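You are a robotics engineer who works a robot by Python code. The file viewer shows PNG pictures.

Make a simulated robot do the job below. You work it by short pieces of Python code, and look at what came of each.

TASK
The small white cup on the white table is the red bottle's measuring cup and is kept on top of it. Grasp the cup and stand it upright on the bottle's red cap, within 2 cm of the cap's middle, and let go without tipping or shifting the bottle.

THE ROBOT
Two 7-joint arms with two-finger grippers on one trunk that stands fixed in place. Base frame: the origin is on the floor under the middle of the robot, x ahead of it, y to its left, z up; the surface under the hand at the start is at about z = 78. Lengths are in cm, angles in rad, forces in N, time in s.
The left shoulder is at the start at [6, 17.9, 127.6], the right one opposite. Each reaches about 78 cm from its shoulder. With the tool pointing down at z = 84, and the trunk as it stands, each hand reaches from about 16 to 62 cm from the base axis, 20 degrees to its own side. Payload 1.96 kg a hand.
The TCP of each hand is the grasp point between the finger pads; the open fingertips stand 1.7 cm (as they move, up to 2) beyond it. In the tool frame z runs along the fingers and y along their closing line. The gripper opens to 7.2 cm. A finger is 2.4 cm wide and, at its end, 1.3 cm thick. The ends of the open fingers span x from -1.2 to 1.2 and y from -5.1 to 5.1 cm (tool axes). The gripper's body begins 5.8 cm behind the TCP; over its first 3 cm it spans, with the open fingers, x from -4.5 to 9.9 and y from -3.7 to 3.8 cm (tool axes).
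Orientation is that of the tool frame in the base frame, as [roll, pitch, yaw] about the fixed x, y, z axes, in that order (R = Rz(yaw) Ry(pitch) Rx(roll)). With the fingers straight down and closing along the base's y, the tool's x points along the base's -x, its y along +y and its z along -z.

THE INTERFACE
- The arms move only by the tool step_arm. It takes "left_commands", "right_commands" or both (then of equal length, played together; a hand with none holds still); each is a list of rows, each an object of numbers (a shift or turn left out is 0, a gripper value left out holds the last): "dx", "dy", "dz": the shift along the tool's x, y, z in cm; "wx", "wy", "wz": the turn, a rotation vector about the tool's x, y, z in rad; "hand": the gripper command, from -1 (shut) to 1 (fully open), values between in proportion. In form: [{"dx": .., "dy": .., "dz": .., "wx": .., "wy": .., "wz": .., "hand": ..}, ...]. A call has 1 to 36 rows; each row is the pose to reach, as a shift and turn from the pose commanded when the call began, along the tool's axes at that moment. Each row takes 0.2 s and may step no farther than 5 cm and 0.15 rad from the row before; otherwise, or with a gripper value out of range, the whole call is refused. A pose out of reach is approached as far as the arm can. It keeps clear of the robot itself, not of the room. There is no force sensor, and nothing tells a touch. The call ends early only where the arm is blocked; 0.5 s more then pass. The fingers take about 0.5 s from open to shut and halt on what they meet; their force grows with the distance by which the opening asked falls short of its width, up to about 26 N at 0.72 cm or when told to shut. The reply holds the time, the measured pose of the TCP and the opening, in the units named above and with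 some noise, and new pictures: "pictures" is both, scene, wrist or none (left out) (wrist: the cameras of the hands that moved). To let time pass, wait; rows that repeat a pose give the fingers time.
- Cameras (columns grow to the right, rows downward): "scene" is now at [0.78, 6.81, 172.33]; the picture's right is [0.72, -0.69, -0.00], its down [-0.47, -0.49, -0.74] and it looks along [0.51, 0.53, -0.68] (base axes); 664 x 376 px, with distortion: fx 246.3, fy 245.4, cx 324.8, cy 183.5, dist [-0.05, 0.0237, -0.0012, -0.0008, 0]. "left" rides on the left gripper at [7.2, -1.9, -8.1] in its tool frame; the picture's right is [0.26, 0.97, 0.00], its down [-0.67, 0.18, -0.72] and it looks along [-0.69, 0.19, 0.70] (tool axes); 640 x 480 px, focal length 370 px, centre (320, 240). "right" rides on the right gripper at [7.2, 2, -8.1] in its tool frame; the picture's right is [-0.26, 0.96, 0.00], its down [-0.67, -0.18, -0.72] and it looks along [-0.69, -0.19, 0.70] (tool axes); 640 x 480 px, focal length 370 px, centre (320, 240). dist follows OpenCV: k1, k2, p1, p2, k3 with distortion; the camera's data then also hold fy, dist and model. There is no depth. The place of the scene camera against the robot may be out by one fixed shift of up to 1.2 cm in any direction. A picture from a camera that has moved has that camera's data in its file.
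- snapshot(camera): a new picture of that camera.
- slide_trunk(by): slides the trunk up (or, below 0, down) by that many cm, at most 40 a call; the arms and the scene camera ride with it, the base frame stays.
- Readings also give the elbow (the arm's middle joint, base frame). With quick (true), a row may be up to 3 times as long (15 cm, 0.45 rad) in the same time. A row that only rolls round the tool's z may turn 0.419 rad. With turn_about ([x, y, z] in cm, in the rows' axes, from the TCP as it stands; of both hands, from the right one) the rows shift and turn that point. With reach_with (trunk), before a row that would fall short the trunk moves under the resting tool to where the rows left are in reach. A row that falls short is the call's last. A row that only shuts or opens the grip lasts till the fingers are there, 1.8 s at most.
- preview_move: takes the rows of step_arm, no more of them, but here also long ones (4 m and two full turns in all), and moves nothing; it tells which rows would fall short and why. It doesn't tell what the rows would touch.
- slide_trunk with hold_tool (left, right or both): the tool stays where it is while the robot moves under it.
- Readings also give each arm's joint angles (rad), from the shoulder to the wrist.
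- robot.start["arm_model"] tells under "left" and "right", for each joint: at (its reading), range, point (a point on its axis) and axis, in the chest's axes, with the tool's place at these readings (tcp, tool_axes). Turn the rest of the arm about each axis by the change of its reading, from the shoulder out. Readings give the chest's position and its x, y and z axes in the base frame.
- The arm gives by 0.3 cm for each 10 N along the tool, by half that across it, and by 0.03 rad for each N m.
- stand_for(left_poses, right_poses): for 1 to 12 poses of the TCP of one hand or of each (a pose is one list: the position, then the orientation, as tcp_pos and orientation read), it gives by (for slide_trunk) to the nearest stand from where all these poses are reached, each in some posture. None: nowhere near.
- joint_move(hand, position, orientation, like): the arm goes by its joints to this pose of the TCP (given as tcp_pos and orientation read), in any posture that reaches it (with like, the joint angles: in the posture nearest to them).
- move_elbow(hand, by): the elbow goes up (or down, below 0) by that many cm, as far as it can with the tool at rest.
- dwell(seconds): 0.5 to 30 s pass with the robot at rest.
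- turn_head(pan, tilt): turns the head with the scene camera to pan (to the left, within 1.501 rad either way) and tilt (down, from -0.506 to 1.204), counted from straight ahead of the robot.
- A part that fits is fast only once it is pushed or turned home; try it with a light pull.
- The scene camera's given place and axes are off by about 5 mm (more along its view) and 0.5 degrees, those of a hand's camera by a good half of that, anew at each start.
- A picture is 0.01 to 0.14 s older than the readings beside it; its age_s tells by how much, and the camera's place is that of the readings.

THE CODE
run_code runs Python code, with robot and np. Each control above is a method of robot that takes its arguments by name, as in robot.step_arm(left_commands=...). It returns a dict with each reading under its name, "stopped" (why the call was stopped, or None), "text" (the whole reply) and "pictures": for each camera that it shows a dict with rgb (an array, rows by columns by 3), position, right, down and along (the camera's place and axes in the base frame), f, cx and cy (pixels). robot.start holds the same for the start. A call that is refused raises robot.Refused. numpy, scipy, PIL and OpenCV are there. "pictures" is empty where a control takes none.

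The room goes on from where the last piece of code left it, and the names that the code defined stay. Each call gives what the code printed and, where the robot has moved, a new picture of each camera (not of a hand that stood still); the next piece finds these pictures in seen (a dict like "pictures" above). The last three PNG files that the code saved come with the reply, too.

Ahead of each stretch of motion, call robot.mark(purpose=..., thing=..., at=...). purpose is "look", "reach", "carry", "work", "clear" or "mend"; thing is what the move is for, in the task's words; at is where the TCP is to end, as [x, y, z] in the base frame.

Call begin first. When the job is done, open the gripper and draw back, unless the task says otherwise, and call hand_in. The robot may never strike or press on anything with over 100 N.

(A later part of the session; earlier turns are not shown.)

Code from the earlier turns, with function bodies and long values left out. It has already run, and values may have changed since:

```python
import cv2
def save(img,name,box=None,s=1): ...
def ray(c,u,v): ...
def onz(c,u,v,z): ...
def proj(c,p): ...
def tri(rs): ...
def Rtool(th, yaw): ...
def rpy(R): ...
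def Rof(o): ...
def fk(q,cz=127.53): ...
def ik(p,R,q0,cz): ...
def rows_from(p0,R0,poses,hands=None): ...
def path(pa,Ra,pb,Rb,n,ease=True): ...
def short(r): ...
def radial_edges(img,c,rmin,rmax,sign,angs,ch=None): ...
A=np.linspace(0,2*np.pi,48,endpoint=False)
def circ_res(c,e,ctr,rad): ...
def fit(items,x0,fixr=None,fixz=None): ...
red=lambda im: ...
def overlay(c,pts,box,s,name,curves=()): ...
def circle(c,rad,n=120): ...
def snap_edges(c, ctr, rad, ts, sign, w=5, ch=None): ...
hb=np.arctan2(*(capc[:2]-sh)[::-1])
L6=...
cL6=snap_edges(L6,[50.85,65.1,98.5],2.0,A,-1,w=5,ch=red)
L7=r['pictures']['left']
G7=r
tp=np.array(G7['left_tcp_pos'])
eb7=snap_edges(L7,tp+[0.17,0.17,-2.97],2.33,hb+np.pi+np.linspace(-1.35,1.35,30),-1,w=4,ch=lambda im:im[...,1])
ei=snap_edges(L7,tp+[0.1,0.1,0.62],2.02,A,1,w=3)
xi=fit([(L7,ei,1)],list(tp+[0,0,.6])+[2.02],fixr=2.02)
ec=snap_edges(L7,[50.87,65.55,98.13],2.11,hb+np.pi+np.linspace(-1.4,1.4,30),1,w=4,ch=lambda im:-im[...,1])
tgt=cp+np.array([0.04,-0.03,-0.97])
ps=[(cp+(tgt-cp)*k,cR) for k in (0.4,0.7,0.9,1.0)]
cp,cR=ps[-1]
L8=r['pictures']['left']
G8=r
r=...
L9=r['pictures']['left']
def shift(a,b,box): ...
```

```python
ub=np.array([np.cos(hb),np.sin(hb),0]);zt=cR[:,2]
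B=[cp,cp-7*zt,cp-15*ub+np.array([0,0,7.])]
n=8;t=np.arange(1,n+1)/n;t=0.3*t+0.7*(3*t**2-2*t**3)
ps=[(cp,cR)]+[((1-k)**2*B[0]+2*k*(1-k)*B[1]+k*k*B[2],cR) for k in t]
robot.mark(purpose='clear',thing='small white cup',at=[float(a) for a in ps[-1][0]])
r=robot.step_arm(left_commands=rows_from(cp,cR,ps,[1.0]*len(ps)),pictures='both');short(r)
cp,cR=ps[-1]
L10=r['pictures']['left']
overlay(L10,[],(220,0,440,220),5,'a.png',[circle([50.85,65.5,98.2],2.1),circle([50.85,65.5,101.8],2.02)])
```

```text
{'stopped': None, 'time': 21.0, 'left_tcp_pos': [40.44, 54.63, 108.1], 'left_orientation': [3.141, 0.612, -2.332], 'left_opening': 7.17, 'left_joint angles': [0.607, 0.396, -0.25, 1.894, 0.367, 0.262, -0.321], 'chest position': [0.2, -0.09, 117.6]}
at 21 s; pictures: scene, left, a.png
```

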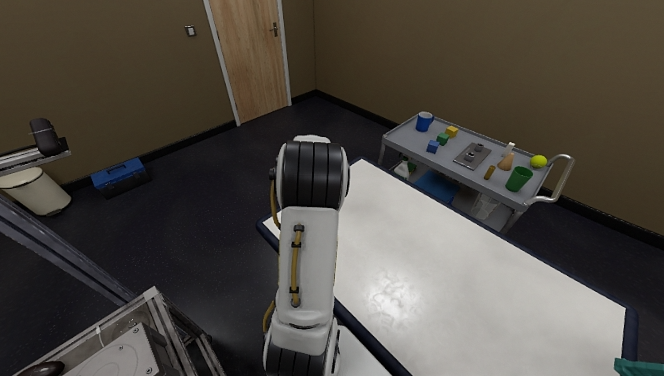

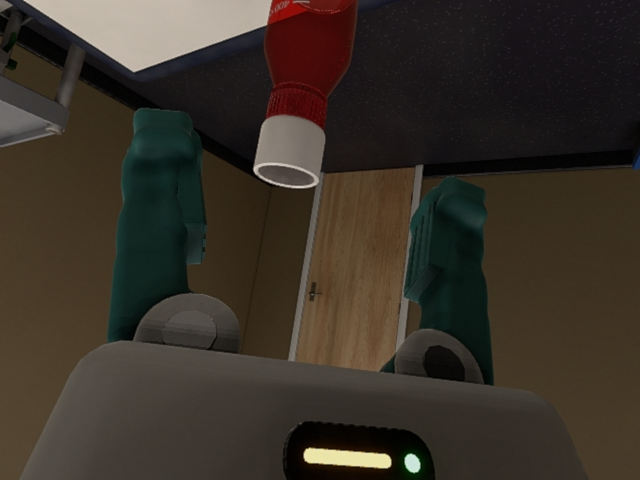

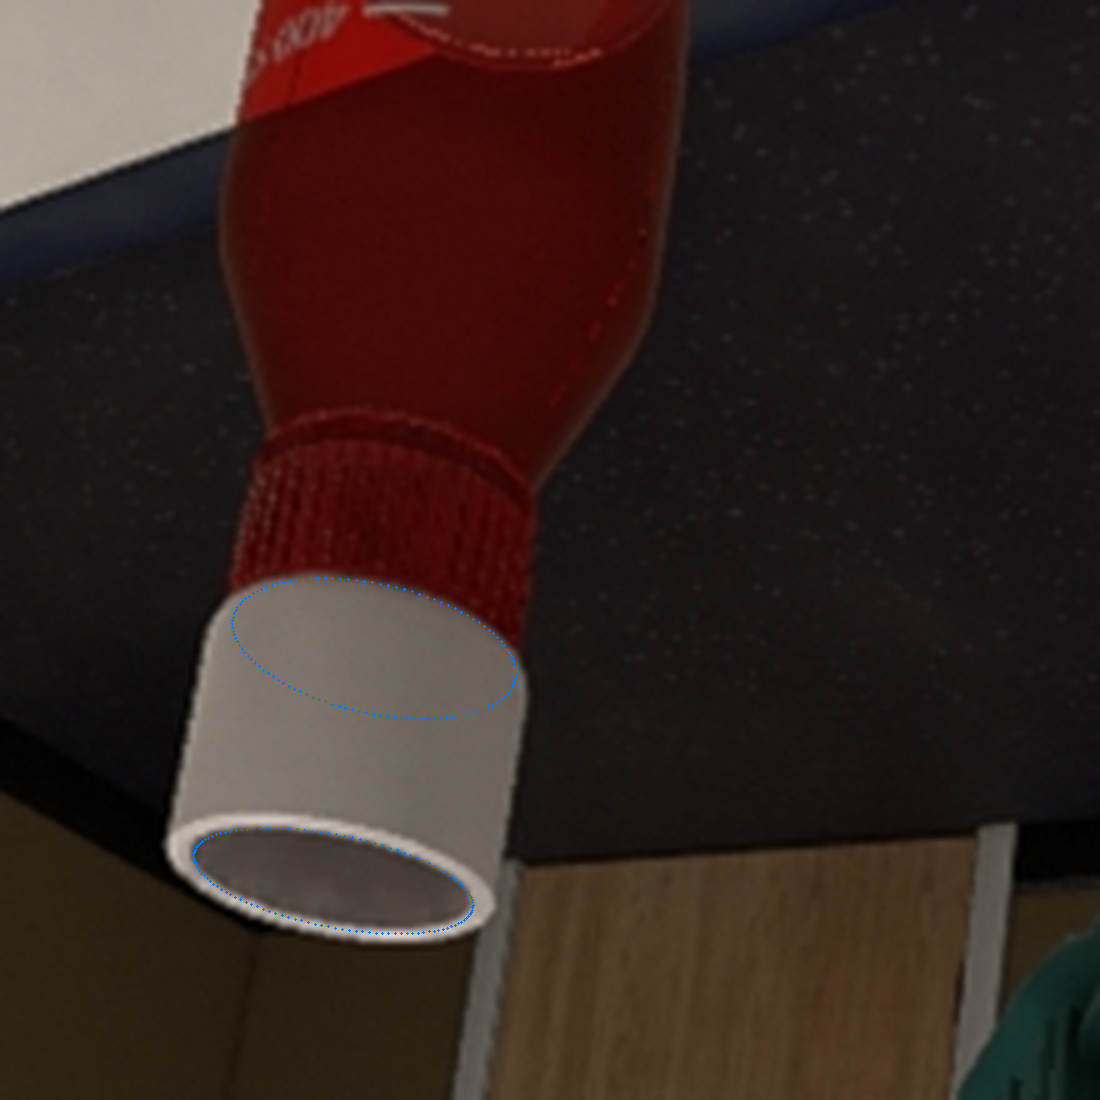

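Request:
hand_in()

```text
Handed in.
```

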